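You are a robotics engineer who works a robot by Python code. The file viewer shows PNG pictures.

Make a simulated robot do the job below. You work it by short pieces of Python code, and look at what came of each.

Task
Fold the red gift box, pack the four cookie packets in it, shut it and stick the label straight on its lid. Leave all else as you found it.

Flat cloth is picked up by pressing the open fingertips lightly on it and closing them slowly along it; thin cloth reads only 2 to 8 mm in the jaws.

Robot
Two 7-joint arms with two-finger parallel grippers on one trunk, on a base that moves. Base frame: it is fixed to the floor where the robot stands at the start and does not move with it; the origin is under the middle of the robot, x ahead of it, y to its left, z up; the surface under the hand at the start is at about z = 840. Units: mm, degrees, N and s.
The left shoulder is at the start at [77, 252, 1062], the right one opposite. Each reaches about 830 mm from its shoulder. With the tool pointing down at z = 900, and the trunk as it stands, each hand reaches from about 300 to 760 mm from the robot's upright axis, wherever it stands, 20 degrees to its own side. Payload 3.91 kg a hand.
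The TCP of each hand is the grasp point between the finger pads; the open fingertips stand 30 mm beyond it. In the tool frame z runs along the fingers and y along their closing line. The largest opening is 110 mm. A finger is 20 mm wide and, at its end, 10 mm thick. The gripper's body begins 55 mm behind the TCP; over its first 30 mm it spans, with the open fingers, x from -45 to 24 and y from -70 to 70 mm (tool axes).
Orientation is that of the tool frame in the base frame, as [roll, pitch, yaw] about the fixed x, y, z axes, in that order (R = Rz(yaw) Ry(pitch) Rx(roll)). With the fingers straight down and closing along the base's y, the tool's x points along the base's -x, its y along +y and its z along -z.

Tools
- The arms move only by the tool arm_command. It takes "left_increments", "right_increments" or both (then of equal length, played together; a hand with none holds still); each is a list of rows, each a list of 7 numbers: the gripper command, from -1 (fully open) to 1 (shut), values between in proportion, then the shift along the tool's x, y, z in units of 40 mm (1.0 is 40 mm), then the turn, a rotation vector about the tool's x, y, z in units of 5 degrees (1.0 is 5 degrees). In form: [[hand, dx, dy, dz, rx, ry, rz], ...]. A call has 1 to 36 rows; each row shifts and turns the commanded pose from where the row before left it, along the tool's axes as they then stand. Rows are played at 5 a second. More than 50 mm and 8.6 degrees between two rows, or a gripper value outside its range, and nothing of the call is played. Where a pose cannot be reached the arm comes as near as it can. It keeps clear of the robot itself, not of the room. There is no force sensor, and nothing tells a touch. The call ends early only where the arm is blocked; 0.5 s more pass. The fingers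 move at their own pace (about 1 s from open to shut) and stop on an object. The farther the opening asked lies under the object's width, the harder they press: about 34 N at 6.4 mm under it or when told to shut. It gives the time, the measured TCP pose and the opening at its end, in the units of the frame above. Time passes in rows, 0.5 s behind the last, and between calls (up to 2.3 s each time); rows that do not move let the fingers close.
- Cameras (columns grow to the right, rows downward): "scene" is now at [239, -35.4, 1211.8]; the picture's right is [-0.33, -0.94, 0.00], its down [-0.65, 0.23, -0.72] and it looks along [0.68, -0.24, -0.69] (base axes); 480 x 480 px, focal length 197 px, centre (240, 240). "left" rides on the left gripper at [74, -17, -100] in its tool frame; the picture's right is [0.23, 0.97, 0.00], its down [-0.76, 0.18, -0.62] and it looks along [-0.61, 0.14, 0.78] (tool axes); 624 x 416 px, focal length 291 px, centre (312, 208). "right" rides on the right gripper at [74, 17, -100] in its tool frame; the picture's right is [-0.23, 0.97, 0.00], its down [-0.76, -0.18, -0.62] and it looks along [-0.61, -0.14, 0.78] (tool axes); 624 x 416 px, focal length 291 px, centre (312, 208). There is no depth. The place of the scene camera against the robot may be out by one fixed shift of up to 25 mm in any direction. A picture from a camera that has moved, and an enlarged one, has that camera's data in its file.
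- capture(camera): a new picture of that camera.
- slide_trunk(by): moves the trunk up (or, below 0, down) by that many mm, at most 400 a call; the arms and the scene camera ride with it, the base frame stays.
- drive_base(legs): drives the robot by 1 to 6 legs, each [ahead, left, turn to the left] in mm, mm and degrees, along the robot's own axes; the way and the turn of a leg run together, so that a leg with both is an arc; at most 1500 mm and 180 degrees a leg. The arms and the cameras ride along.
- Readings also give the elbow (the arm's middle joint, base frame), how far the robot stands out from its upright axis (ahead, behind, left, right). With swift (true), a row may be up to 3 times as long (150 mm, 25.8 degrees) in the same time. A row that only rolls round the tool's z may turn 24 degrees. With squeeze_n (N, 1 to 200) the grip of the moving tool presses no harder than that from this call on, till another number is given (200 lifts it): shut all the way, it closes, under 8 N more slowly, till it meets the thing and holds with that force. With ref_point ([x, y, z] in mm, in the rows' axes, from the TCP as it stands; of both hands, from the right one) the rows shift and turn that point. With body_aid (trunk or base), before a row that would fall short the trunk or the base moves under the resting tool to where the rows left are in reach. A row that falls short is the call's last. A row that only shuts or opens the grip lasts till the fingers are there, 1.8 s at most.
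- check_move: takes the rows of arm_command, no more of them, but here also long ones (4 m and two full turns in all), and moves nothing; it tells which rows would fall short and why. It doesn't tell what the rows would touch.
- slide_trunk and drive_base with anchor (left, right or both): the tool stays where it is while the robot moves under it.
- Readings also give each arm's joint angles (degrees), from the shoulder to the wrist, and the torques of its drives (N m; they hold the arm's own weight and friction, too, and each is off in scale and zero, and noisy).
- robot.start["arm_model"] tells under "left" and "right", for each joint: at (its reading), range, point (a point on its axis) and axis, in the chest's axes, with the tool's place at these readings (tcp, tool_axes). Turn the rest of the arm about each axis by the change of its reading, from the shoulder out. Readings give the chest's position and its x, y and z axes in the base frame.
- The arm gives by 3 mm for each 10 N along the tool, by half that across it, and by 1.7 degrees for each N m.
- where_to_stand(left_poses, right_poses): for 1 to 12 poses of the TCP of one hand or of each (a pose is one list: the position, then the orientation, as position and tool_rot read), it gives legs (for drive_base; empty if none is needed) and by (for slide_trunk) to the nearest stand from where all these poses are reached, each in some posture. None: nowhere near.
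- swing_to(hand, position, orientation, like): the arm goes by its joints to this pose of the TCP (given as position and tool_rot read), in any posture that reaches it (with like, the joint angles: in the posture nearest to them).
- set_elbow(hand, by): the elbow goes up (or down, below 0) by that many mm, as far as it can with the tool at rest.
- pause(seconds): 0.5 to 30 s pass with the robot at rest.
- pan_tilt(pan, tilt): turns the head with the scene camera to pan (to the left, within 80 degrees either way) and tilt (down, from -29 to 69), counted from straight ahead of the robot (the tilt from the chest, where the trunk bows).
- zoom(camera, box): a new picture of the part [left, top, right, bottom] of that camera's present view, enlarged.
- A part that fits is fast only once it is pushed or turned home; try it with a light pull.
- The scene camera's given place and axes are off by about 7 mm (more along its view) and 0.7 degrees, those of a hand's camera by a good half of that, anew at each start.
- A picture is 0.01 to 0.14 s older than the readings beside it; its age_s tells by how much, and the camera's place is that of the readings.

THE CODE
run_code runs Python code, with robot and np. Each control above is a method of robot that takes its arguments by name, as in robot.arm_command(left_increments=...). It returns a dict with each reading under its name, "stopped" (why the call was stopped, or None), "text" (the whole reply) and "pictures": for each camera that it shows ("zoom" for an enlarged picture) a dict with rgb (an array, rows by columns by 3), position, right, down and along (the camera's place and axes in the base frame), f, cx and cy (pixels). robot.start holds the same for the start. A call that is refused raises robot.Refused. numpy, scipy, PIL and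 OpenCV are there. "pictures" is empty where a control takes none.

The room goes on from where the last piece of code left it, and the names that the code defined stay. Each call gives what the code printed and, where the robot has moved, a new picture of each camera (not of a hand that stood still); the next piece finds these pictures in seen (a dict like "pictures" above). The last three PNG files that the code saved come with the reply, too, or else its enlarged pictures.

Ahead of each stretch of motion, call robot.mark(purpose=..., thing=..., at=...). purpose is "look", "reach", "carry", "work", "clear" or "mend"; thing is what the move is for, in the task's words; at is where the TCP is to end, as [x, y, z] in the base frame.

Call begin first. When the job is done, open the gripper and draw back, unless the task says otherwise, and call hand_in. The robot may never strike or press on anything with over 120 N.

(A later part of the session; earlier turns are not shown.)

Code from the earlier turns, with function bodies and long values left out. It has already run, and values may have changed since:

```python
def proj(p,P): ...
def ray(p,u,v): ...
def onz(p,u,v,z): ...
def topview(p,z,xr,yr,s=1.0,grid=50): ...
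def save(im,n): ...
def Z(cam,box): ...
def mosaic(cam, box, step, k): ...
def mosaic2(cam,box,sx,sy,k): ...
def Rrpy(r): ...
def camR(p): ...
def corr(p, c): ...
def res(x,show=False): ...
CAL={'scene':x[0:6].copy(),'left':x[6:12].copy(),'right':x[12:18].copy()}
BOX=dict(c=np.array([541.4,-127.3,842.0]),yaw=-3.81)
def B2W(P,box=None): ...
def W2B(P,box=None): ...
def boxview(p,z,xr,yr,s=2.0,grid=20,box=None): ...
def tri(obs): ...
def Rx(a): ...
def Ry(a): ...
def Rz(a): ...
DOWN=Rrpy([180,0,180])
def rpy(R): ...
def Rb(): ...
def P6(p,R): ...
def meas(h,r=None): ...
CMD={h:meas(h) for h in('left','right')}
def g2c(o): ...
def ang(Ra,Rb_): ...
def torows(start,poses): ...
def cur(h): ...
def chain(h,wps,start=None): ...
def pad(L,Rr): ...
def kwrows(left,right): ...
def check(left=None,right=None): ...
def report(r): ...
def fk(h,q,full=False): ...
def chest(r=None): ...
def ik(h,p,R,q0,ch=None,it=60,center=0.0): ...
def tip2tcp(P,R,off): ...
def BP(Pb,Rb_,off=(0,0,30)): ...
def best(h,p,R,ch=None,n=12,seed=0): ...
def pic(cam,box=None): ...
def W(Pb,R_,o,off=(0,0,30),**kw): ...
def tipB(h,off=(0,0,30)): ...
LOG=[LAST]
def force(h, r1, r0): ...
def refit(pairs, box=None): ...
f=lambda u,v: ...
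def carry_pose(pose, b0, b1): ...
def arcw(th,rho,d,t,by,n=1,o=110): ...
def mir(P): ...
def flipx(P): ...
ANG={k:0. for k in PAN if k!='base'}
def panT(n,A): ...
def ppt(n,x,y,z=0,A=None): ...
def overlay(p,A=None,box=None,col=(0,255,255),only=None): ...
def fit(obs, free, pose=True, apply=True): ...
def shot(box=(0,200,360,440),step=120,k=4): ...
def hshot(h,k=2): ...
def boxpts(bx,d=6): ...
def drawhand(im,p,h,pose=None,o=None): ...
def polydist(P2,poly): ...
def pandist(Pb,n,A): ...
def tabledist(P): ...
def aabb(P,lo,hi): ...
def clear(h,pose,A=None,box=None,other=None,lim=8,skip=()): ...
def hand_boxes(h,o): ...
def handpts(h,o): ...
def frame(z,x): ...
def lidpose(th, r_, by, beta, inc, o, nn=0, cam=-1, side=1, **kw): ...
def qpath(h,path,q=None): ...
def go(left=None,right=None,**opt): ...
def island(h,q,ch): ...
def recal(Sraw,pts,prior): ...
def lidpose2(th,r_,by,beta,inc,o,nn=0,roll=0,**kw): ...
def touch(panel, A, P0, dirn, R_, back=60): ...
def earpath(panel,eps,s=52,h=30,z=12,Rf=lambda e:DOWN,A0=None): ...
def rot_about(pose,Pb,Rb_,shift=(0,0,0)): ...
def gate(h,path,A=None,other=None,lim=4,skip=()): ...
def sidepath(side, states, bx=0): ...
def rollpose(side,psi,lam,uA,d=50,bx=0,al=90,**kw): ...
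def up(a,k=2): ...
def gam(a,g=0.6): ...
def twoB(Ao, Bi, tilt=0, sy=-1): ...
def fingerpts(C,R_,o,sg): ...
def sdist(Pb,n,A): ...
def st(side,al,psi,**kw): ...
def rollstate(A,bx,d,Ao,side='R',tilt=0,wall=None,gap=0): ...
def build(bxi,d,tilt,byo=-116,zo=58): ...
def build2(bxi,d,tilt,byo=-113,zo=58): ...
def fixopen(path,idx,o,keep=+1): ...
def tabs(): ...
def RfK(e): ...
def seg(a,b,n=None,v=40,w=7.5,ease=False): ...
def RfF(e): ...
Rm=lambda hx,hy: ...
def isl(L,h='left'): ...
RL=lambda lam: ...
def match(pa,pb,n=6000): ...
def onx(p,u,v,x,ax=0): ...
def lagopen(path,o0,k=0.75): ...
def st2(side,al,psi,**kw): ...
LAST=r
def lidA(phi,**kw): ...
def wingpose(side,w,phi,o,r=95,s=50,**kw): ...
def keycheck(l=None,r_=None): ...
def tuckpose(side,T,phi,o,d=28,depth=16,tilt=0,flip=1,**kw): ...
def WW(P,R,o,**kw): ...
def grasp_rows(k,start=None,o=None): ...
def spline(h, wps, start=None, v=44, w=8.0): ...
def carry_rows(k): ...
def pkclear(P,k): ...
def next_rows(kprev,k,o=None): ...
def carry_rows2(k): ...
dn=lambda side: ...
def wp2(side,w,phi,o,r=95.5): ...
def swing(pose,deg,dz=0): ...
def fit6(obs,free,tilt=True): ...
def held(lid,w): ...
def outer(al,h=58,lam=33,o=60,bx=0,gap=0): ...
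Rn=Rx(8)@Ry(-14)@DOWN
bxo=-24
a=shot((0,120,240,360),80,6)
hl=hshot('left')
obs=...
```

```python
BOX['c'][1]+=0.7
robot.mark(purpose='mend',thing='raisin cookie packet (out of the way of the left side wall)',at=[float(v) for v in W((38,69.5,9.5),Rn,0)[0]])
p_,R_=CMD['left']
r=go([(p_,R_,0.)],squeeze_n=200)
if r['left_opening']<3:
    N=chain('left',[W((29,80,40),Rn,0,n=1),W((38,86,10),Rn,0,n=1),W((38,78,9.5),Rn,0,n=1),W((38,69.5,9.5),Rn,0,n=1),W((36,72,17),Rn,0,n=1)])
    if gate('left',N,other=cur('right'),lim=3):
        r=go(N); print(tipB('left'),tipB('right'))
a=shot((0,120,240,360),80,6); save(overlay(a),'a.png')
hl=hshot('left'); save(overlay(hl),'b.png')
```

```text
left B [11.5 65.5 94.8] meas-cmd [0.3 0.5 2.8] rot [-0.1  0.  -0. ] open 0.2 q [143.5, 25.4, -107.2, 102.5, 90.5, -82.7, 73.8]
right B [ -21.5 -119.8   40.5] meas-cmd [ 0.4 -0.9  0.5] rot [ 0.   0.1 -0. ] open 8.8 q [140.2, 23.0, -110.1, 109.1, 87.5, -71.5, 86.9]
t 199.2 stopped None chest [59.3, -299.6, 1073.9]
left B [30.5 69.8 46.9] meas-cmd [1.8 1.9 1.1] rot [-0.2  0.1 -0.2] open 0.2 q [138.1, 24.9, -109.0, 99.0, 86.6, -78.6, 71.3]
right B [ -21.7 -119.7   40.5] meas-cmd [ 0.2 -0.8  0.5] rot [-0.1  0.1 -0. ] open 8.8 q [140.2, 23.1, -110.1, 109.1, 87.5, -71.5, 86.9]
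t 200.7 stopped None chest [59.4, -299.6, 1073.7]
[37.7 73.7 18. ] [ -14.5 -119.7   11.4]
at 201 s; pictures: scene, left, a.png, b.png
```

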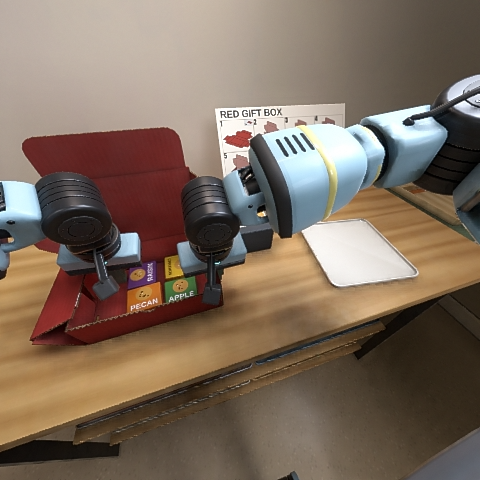

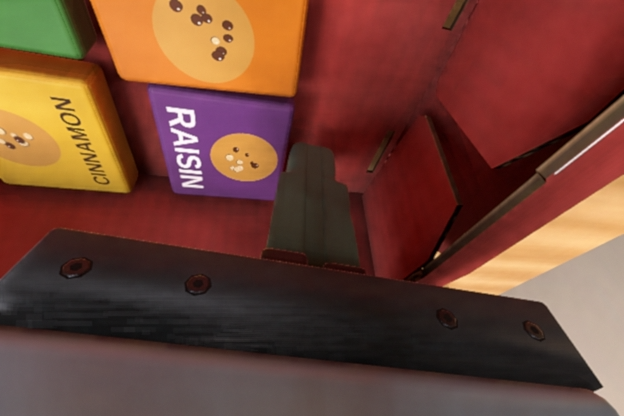

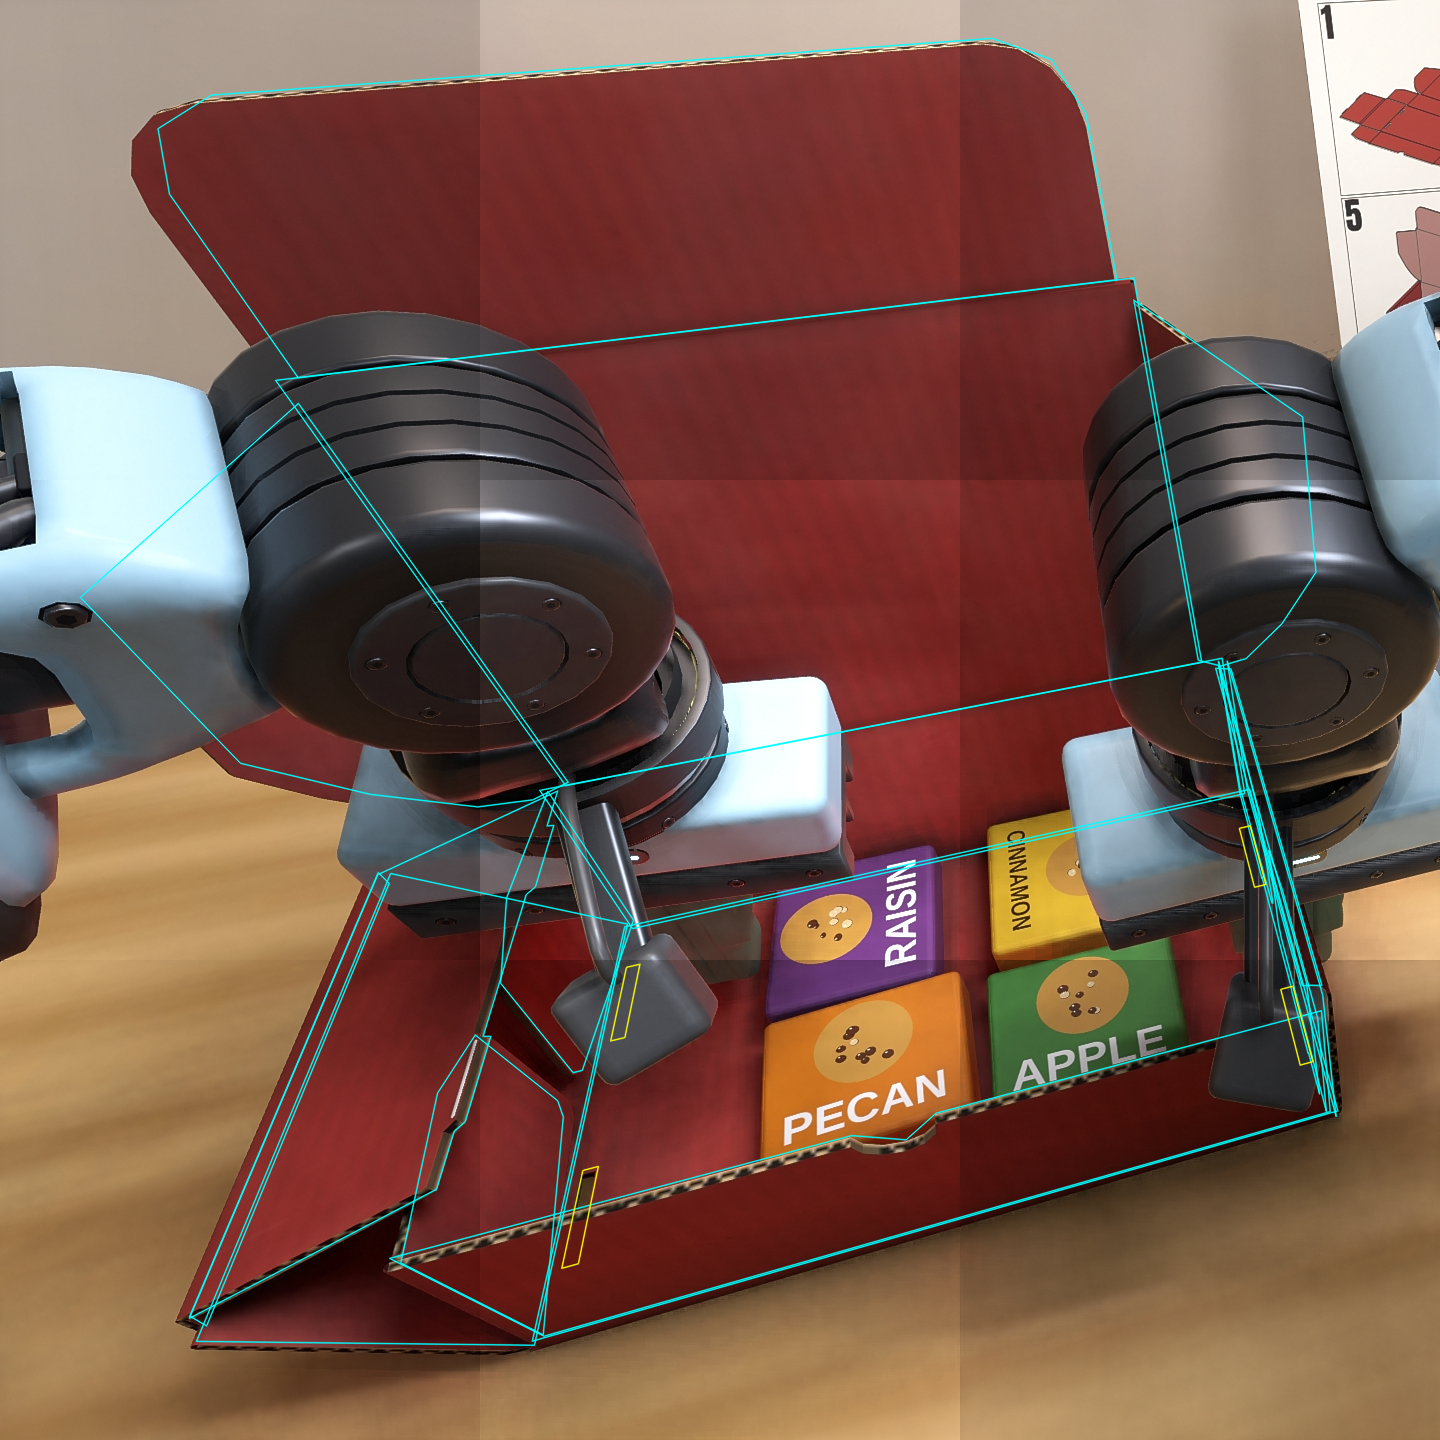

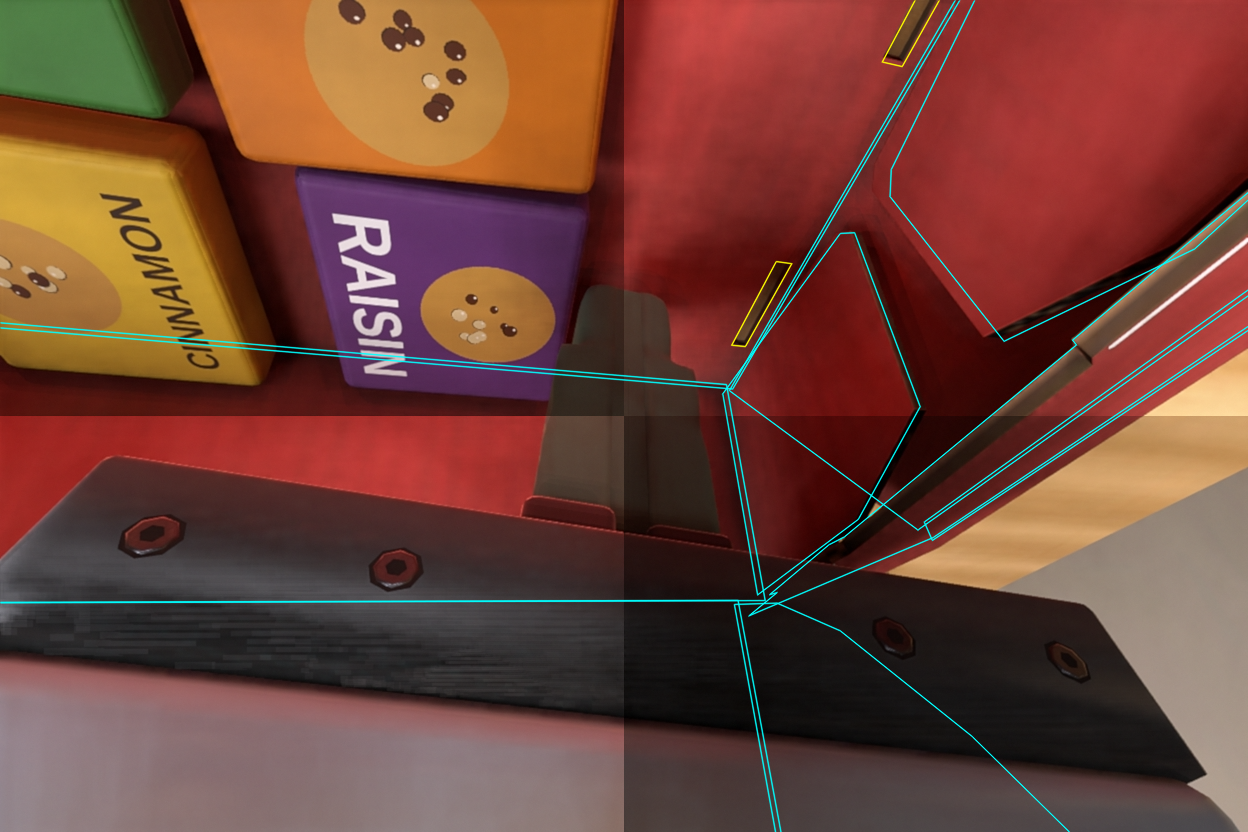

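```python
BOX['c'][0]-=0.8; ANG.update(OL=43,SL=47,IL=70.5,F=84)
oth=cur('right')
o1,A1=outer(43,h=58,lam=50,o=64,bx=bxo,gap=6)
print(clear('left',o1,A1,lim=10))
pre=(o1[0]-o1[1][:,2]*28+np.array([0,3,0.]),o1[1],64)
G=spline('left',[W((27,71,56),Rn,0),W((10,76,97),Rx(2)@Ry(-12)@DOWN,12),W((-14,116,116),Rx(-20)@Ry(-5)@DOWN,48),W((-24,166,98),RL(45),64),pre],v=44)
G+=[o1[:3]]
gate('left',G,other=oth,lim=6)
Pu=[];As=[]
for al,lam in[(50,47),(60,43),(70,39),(80,35.5),(89,33)]:
    o_,A_=outer(al,h=58,lam=lam,o=64,bx=bxo); Pu.append(o_[:3]); As.append(A_)
gate('left',Pu,A=As,other=oth,lim=5)
for w_ in G+Pu: print(np.round(W2B(w_[0]+w_[1]@[0,0,30]),1),round(w_[2]))
keycheck(G+Pu)
```

```text
{'tip-OL': 6.0, 'tip-SL': 7.5, 'tip-IL': 7.4}
left 9 {'tip-OL': 6.0}
left 0 {'tip-OL': 0.0, 'tip-SL': 2.8}
left 1 {'tip-OL': 0.0, 'tip-SL': 4.6}
left 2 {'tip-OL': 0.0}
left 3 {'tip-OL': 0.0}
left 4 {'tip-FL': 0.0, 'tip-OL': 0.0}
[26.4 70.9 57.9] 1
[10.3 75.8 96.7] 12
[  0.1  85.7 106.5] 24
[ -8.  100.3 112.9] 36
[-13.9 115.6 116. ] 48
[-17.8 130.3 115.3] 53
[-21.1 145.9 110.6] 58
[-23.5 161.  101.9] 62
[-24.1 174.5  75.4] 64
[-24.  150.1  57.4] 64
[-24.  139.8  65.7] 64
[-24.  130.1  70.2] 64
[-24.  119.6  73.1] 64
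[-24.  108.7  74.4] 64
[-24.   98.9  74.4] 64
    every row is in reach
at 201 s; pictures: scene
```

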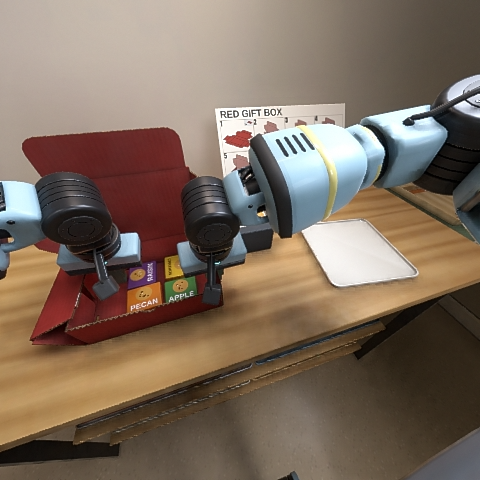

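```python
q=np.array(LAST['left_joint angles']); ds=[]
for p,R,o in G+Pu:
    q,e,m=ik('left',p,R,q,it=16,center=0); d,el=island('left',q,chest()); ds.append(d)
print(np.round(ds))
if min(ds)>40:
    robot.mark(purpose='mend',thing='left side wall of the red gift box',at=[float(v) for v in Pu[-1][0]])
    r=go(G+Pu); print(tipB('left'),tipB('right'))
    ANG.update(OL=89,FL=90,KL=90,SL=52,IL=62)
    a=shot((0,120,240,360),80,6); save(overlay(a),'a.png')
    hl=hshot('left'); save(overlay(hl),'b.png')
```

```text
[317. 305. 282. 253. 222. 190. 160. 135. 110. 112. 124. 138. 154. 170. 183.]
left B [-22.5 118.  100.9] meas-cmd [1.5 2.8 1.3] rot [ 0.3 -0.2  0.2] open 65.0 q [132.0, 52.8, -95.7, 106.5, 117.6, -65.1, 47.5]
right B [ -20.4 -121.8   40.7] meas-cmd [ 0.8 -2.9  0.7] rot [ 0.   0.1 -0. ] open 8.8 q [140.3, 23.2, -110.1, 109.1, 87.5, -71.5, 86.8]
t 204.1 stopped None chest [60.6, -300.5, 1072.6]
[-22.4 101.8  75.7] [ -13.2 -121.7   11.6]
at 204 s; pictures: scene, left, a.png, b.png
```

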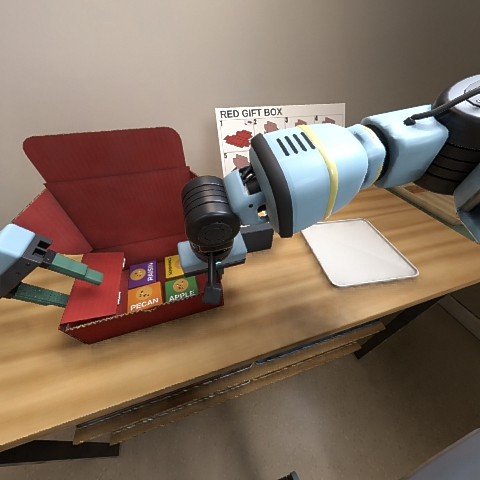

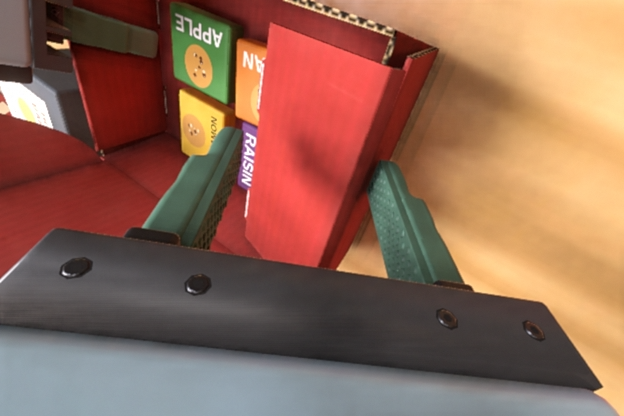

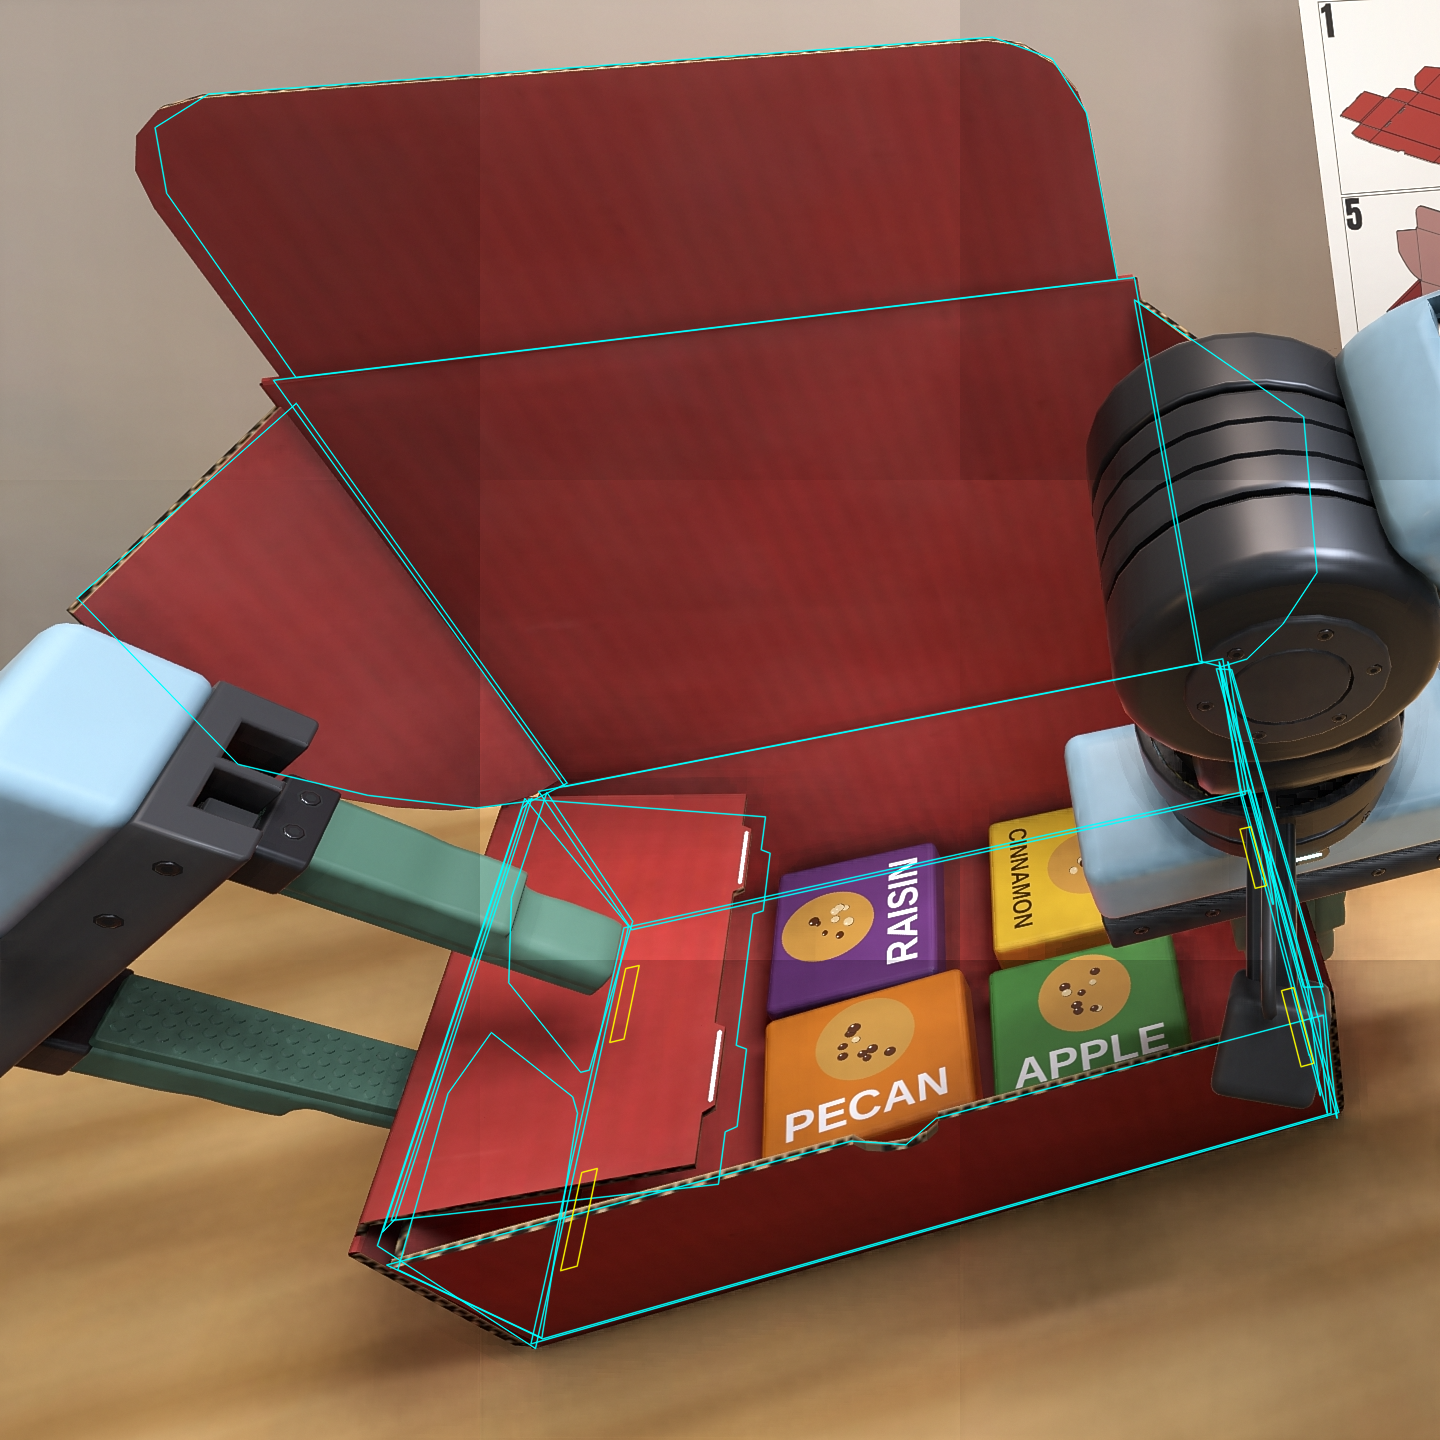

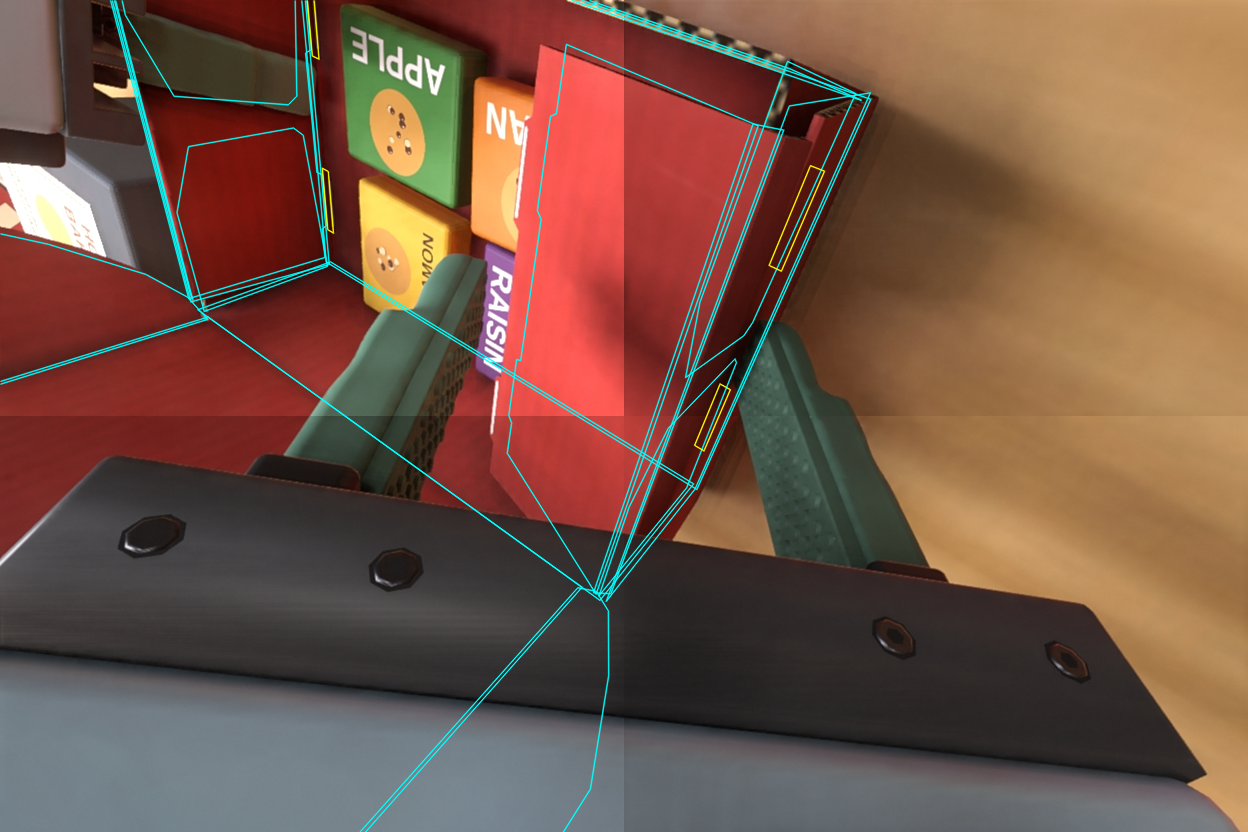

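```python
z1=pic('scene',(50,300,110,360)); save(gam(z1['rgb'],0.6) if True else z1['rgb'],'a.png')
z2=pic('left',(340,10,460,130)); save(gam(z2['rgb'],0.6),'b.png')
obs=[(a,'F',-151.8,120.5,391,1268,-2.7),(a,'F',-151.8,-11,938,1121,-2.7),(a,'OL',-80.3,196.8,349,1252,-2.7),(a,'IL',-73.1,274.1,695,1165,-2.7),(a,'IL',-76,203,356,1226,-2.7),(a,'IL',73.1,274.1,745,795,-2.7),
(hl,'IL',-73.1,274.1,540,45,-2.7),(hl,'IL',-76,203,785,134,-2.7),(hl,'OL',-80.3,196.8,822,113,-2.7),(hl,'OL',-80.3,123,879,97,-2.7),(hl,'F',-151.8,120.5,787,53,-2.7)]
fit(obs,['F','OL','SL','IL'],apply=False)
print(LOG[-2]['left_joint torques'],LOG[-1]['left_joint torques'],LOG[-2]['right_joint torques'],LOG[-1]['right_joint torques'])
```

```text
dpose [ 0.  -0.6  0.2] {'F': 85.2, 'OL': 85.5, 'SL': 29.0, 'IL': 80.9} res mm [0.5 0.5 0.9 1.1 1.3 0.3 0.2 1.6 0.3 1.  0.8]
[27.57, 1.14, 6.18, -2.75, -0.08, -0.16, -0.09] [24.35, -0.34, 7.06, 0.06, 0.78, 0.52, 0.03] [15.31, -0.32, 5.65, -2.11, -0.19, -0.11, 0.25] [14.14, -0.62, 7.63, -0.97, 0.14, 0.48, 0.2]
at 204 s; pictures: a.png, b.png
```

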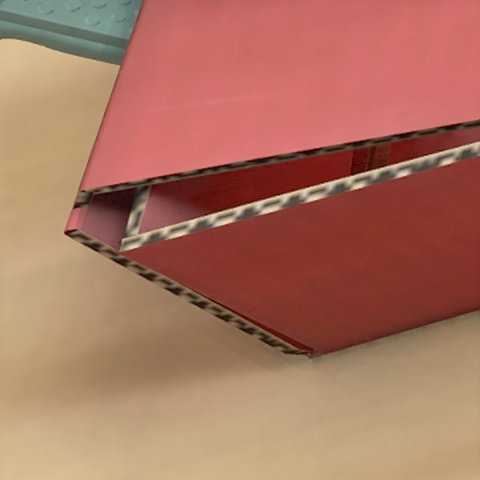

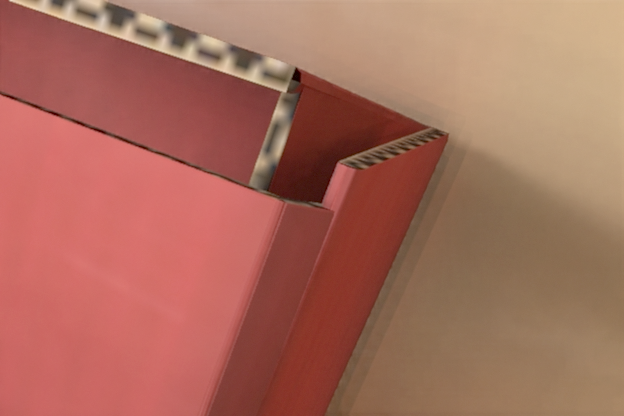

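```python
z1=pic('scene',(70,238,110,272)); save(gam(z1['rgb'],0.6),'a.png')
A_=dict(ANG); A_.update(OL=85.5,SL=29,IL=81,F=85)
save(overlay(corr(z1,CAL['scene']) if False else z1,A_),'b.png')
for y in (112,118,124,131,138):
    x=np.interp(y,[112,124,138],[152.5,155,165]); print(np.round(ppt('WL',x,y,0),1),np.round(ppt('WL',x,y,-2.7),1))
for AA in (A_,dict(A_,SL=50,IL=62),dict(A_,OL=90,SL=50,IL=62)):
    print([np.round(ppt(n,76,y,z,AA),1).tolist() for n,y,z in[('OL',196.8,-2.7),('SL',203,-2.7),('IL',203,-2.7),('IL',203,0)]])
```

```text
[ 84.7 111.3  72.2] [ 86.5 113.3  72.2]
[ 80.3 115.3  73.6] [ 82.1 117.3  73.5]
[ 75.9 119.3  74.9] [ 77.7 121.3  74.9]
[ 70.8 124.   80. ] [ 72.6 126.   80. ]
[ 65.7 128.7  85.1] [ 67.5 130.7  85.1]
[[76.0, 130.5, 72.4], [76.0, 127.8, 78.9], [76.0, 125.8, 79.9], [76.0, 126.5, 77.3]]
[[76.0, 130.5, 72.4], [76.0, 125.6, 78.1], [76.0, 123.9, 78.5], [76.0, 124.7, 76.0]]
[[76.0, 124.7, 72.8], [76.0, 119.3, 78.1], [76.0, 117.6, 78.4], [76.0, 118.6, 75.9]]
at 204 s; pictures: a.png, b.png
```

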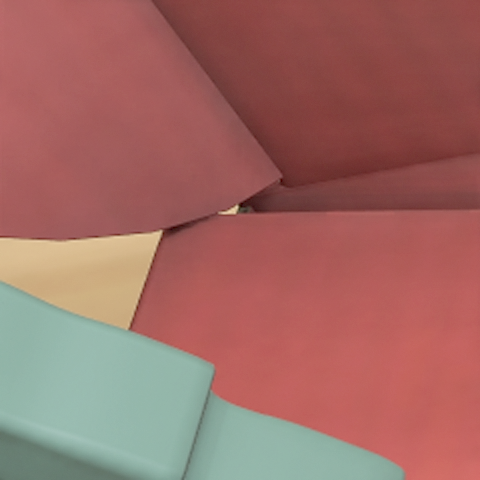

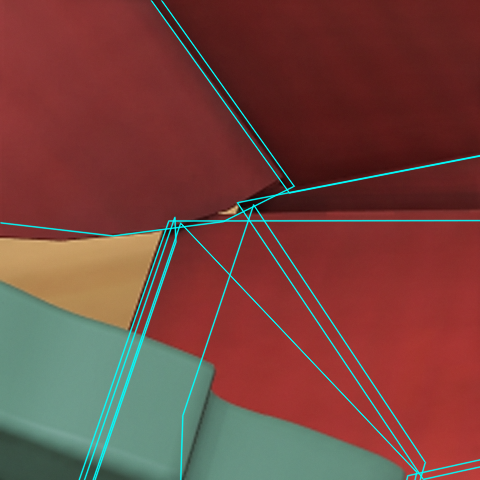

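```python
ANG.update(OL=85.5,SL=29,IL=81,F=85.2,FL=88,KL=89)
def lean(R_): return np.degrees(np.arctan2(-R_[1,2],-R_[2,2]))
for psi,d,h in[(112,48,58),(122,50,52),(135,54,42),(148,60,30),(160,62,20)]:
    A_=st2('L',89,psi); A_['SL']=psi/2-5; A_['IL']=psi-A_['SL']
    C,R_,o,Ao,Bi=rollstate(A_,bxo,d,(bxo,126,h),side='L',wall='OL')
    w_=W(C,R_,o)
    print(psi,C.round(1),round(lean(R_),1),round(o,1),Ao.round(1),Bi.round(1),clear('left',w_,A_,other=cur('right'),lim=5))
print(cur('left')[2], W2B(CMD['left'][0]+CMD['left'][1]@[0,0,30]))
```

```text
112 [-24.  100.2  59.7] 3.8 51.2 [-24.  125.7  58. ] [-24.   74.7  61.4] {'tip-FL': 1.6, 'tip-OL': 0.0, 'tip-SL': 2.2, 'tip-IL': 0.0}
122 [-24.  100.8  52.1] 0.2 50.1 [-24.  125.9  52. ] [-24.   75.8  52.2] {'tip-FL': 1.8, 'tip-OL': 0.0, 'tip-SL': 1.0, 'tip-IL': 0.0, 'fing-OL': 4.2, 'fing-SL': 2.7}
135 [-24.  103.2  40.8] -2.9 48.6 [-24.  127.5  42. ] [-24.   78.9  39.5] {'tip-FL': 2.4, 'tip-OL': 0.4, 'tip-IL': 0.0, 'fing-FL': 2.5, 'fing-OL': 0.1, 'fing-SL': 0.8}
148 [-24.  107.   27.8] -5.4 45.5 [-24.  129.7  29.9] [-24.   84.4  25.6] {'tip-FL': 3.2, 'tip-OL': 1.7, 'tip-IL': 0.0, 'fing-FL': 2.5, 'fing-OL': 0.0, 'fing-SL': 0.7}
160 [-24.  112.3  18.3] -5.1 36.2 [-24.  130.4  19.9] [-24.   94.3  16.7] {'tip-FL': 4.0, 'tip-OL': 2.6, 'tip-IL': 0.0, 'fing-FL': 2.5, 'fing-OL': 0.0, 'fing-SL': 1.2}
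64 [-24.    98.87  74.39]
at 204 s; pictures: none, as the robot has not moved
```

```python
Rl=[]
for lam,o,h in[(25.5,61,58),(18,58,58),(11,55,58)]:
    o_,A_=outer(89,h=h,lam=lam,o=o,bx=bxo); Rl.append(o_[:3])
for psi,d,h in[(112,48,58),(122,50,52),(135,54,42),(143,58,34)]:
    A_=st2('L',89,psi); A_['SL']=psi/2-5; A_['IL']=psi-A_['SL']
    C,R_,o,Ao,Bi=rollstate(A_,bxo,d,(bxo,126,h),side='L',wall='OL'); Rl.append(W(C,R_,o)[:3])
Rl=lagopen(Rl,64)
for w_ in Rl: print(np.round(W2B(w_[0]+w_[1]@[0,0,30]),1),round(w_[2],1),round(lean(w_[1]),1))
robot.mark(purpose='mend',thing='left side wall of the red gift box',at=[float(v) for v in Rl[-1][0]])
r=go(Rl); print(tipB('left'),tipB('right'))
ANG.update(A_)
a=shot((0,120,240,360),80,6); save(overlay(a),'a.png')
hl=hshot('left'); save(overlay(hl),'b.png')
z1=pic('scene',(70,238,110,272)); save(gam(z1['rgb'],0.6),'c.png')
```

```text
[-24.   98.2  70.1] 63.2 25.5
[-24.   98.1  65.9] 60.2 18.0
[-24.   98.7  62.2] 57.2 11.0
[-24.  100.2  59.7] 54.0 3.8
[-24.  100.8  52.1] 50.9 0.2
[-24.  103.2  40.8] 49.8 -2.9
[-24.  105.   32.3] 48.2 -4.0
[-24.  105.   32.3] 46.9 -4.0
left B [-23.6 103.9  64.6] meas-cmd [0.4 1.  2.4] rot [-0.  -0.1  0.1] open 44.8 q [139.8, 33.3, -107.1, 104.1, 101.0, -83.3, 66.6]
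right B [ -20.7 -122.    40.6] meas-cmd [ 0.5 -3.1  0.6] rot [-0.3  0.   0.1] open 8.8 q [140.2, 23.0, -110.3, 109.0, 87.5, -71.6, 86.8]
t 206.4 stopped None chest [60.1, -300.3, 1073.7]
[-23.5 106.   34.7] [ -13.4 -122.1   11.5]
at 206 s; pictures: scene, left, a.png, b.png, c.png
```

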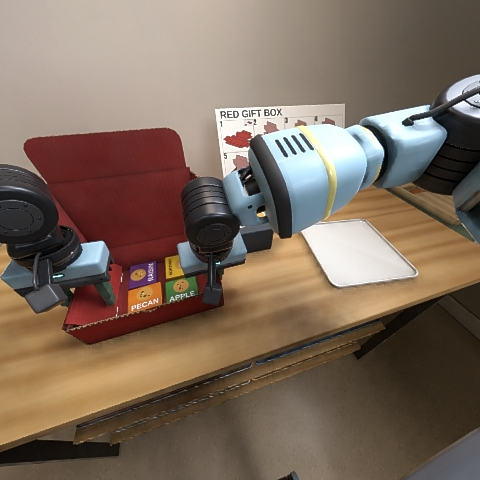

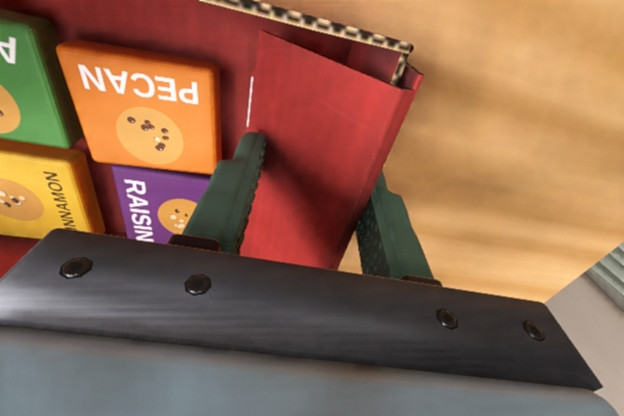

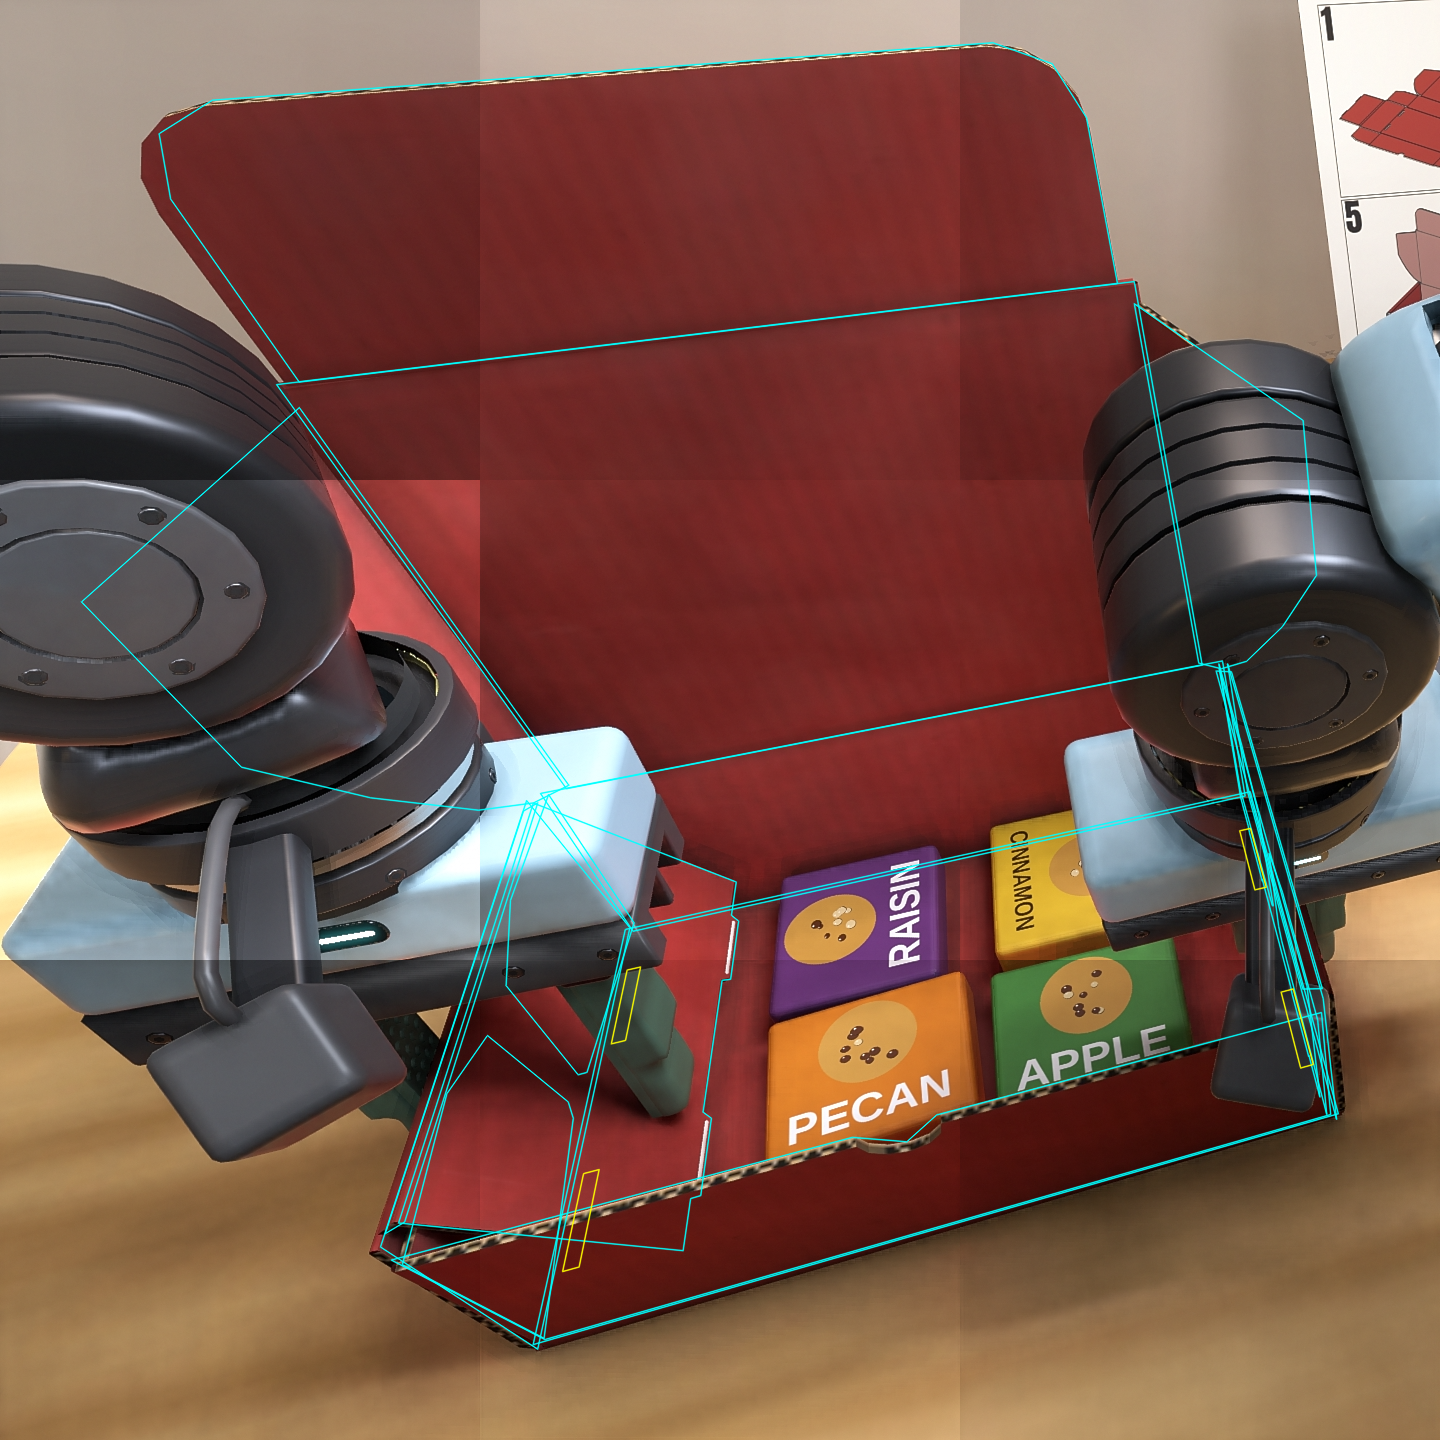

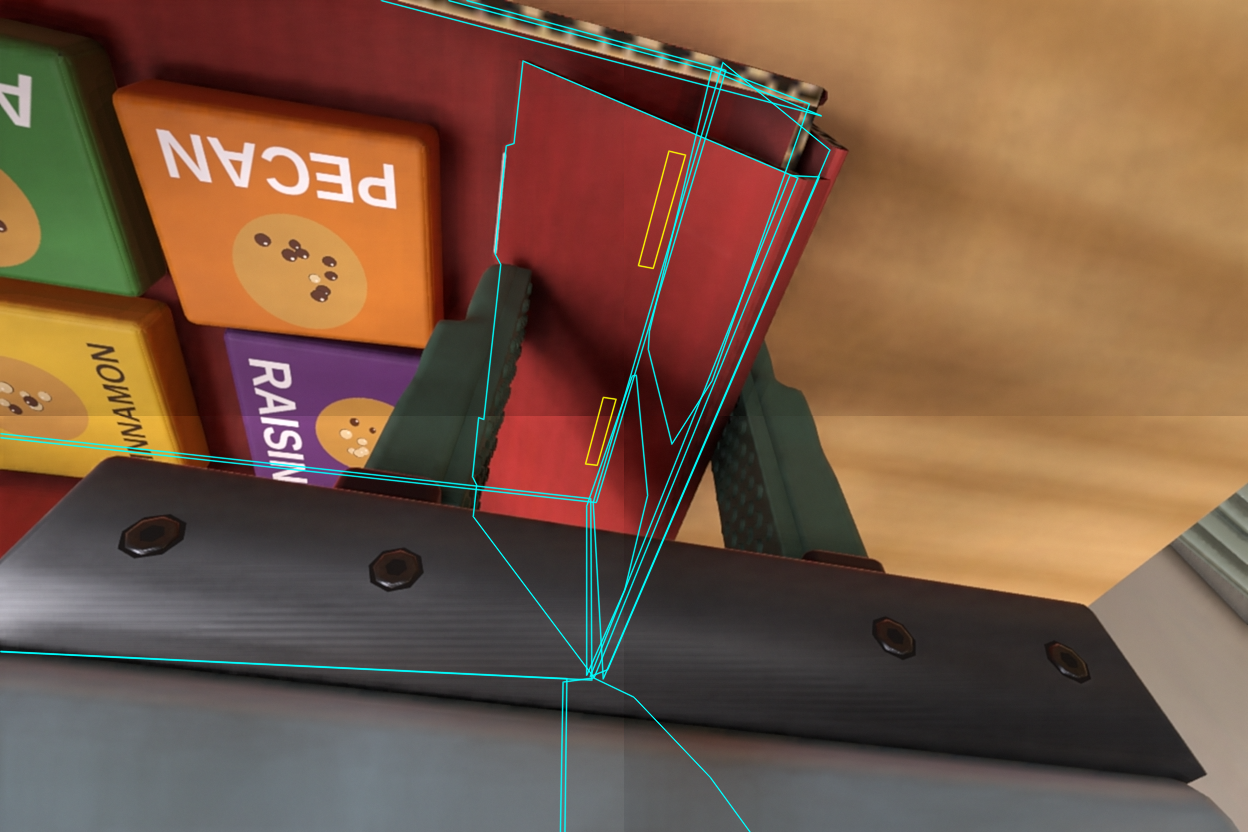

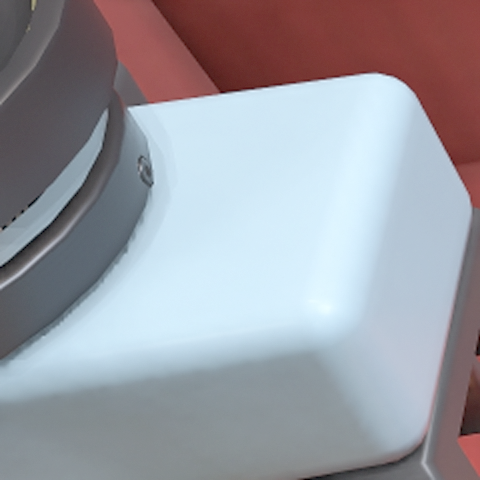

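```python
z2=pic('left',(370,30,445,105)); save(gam(z2['rgb'],0.6),'a.png'); save(overlay(z2),'b.png')
z1=pic('scene',(55,305,95,345)); save(gam(z1['rgb'],0.6),'c.png')
```

```text
at 206 s; pictures: a.png, b.png, c.png
```

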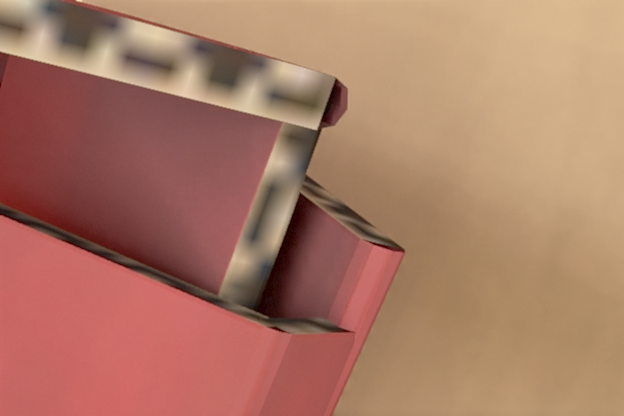

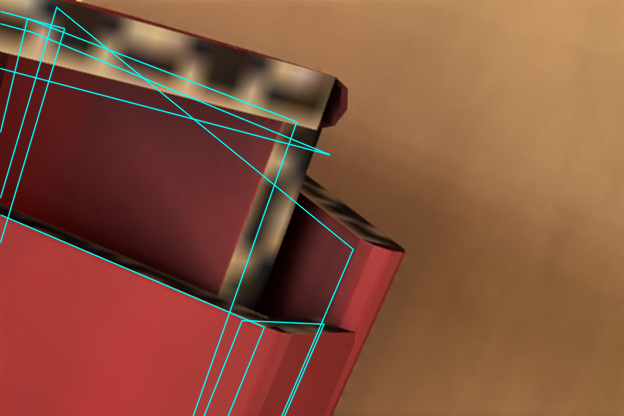

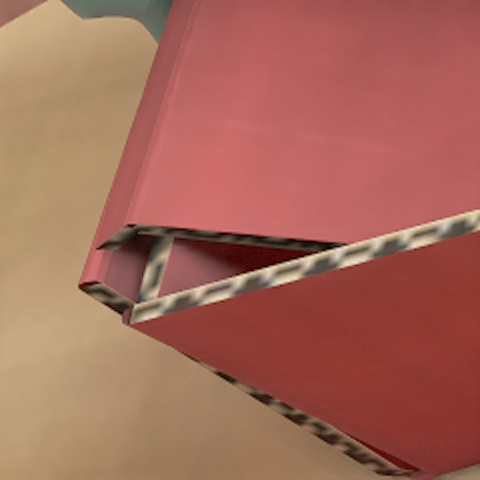

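```python
A_=st2('L',89.5,153); A_['SL']=62; A_['IL']=91
C,R_,o,Ao,Bi=rollstate(A_,bxo,62,(bxo,126,22),side='L',wall='OL'); print(C,o,lean(R_))
Rl=[W(C,R_,o)[:3],W((bxo,110.5,11),Rx(2)@DOWN,31)[:3],W((bxo,115.3,8),DOWN,20)[:3],W((bxo,119,8.5),DOWN,10)[:3],W((bxo,120.3,9.5),DOWN,0)[:3]]
Rl=lagopen(Rl,46.9)
for w_ in Rl: print(np.round(W2B(w_[0]+w_[1]@[0,0,30]),1),round(w_[2],1),round(lean(w_[1]),1))
robot.mark(purpose='mend',thing='left side wall of the red gift box',at=[float(v) for v in Rl[-1][0]])
r=go(Rl); print(tipB('left'),tipB('right'))
ANG.update(OL=90,SL=70,IL=110,FL=90,KL=90)
a=shot((0,120,240,360),80,6); save(overlay(a),'a.png')
hl=hshot('left'); save(overlay(hl),'b.png')
z1=pic('scene',(85,265,145,325)); save(gam(z1['rgb'],0.6),'c.png')
```

```text
[-24.   107.13  21.59] 38.547521622053445 -1.2228765649930153
[-24.  107.1  21.6] 44.8 -1.2
[-24.  110.5  11. ] 36.7 -2.0
[-24.  115.3   8. ] 28.2 -0.0
[-24.  119.    8.5] 17.5 -0.0
[-24.  120.3   9.5] 7.5 -0.0
[-24.  120.3   9.5] 0 -0.0
left B [-23.4 121.   39.7] meas-cmd [0.6 0.7 0.2] rot [-0.2 -0.1  0.1] open 8.8 q [137.1, 37.8, -107.9, 105.7, 99.2, -78.5, 64.0]
right B [ -20.2 -120.4   40.5] meas-cmd [ 0.9 -1.5  0.5] rot [-0.2  0.   0.1] open 8.8 q [140.1, 22.8, -110.3, 109.0, 87.4, -71.5, 87.0]
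t 207.8 stopped None chest [60.2, -300.3, 1074.1]
[-23.3 120.9   9.7] [ -12.9 -120.4   11.4]
at 208 s; pictures: scene, left, a.png, b.png, c.png
```

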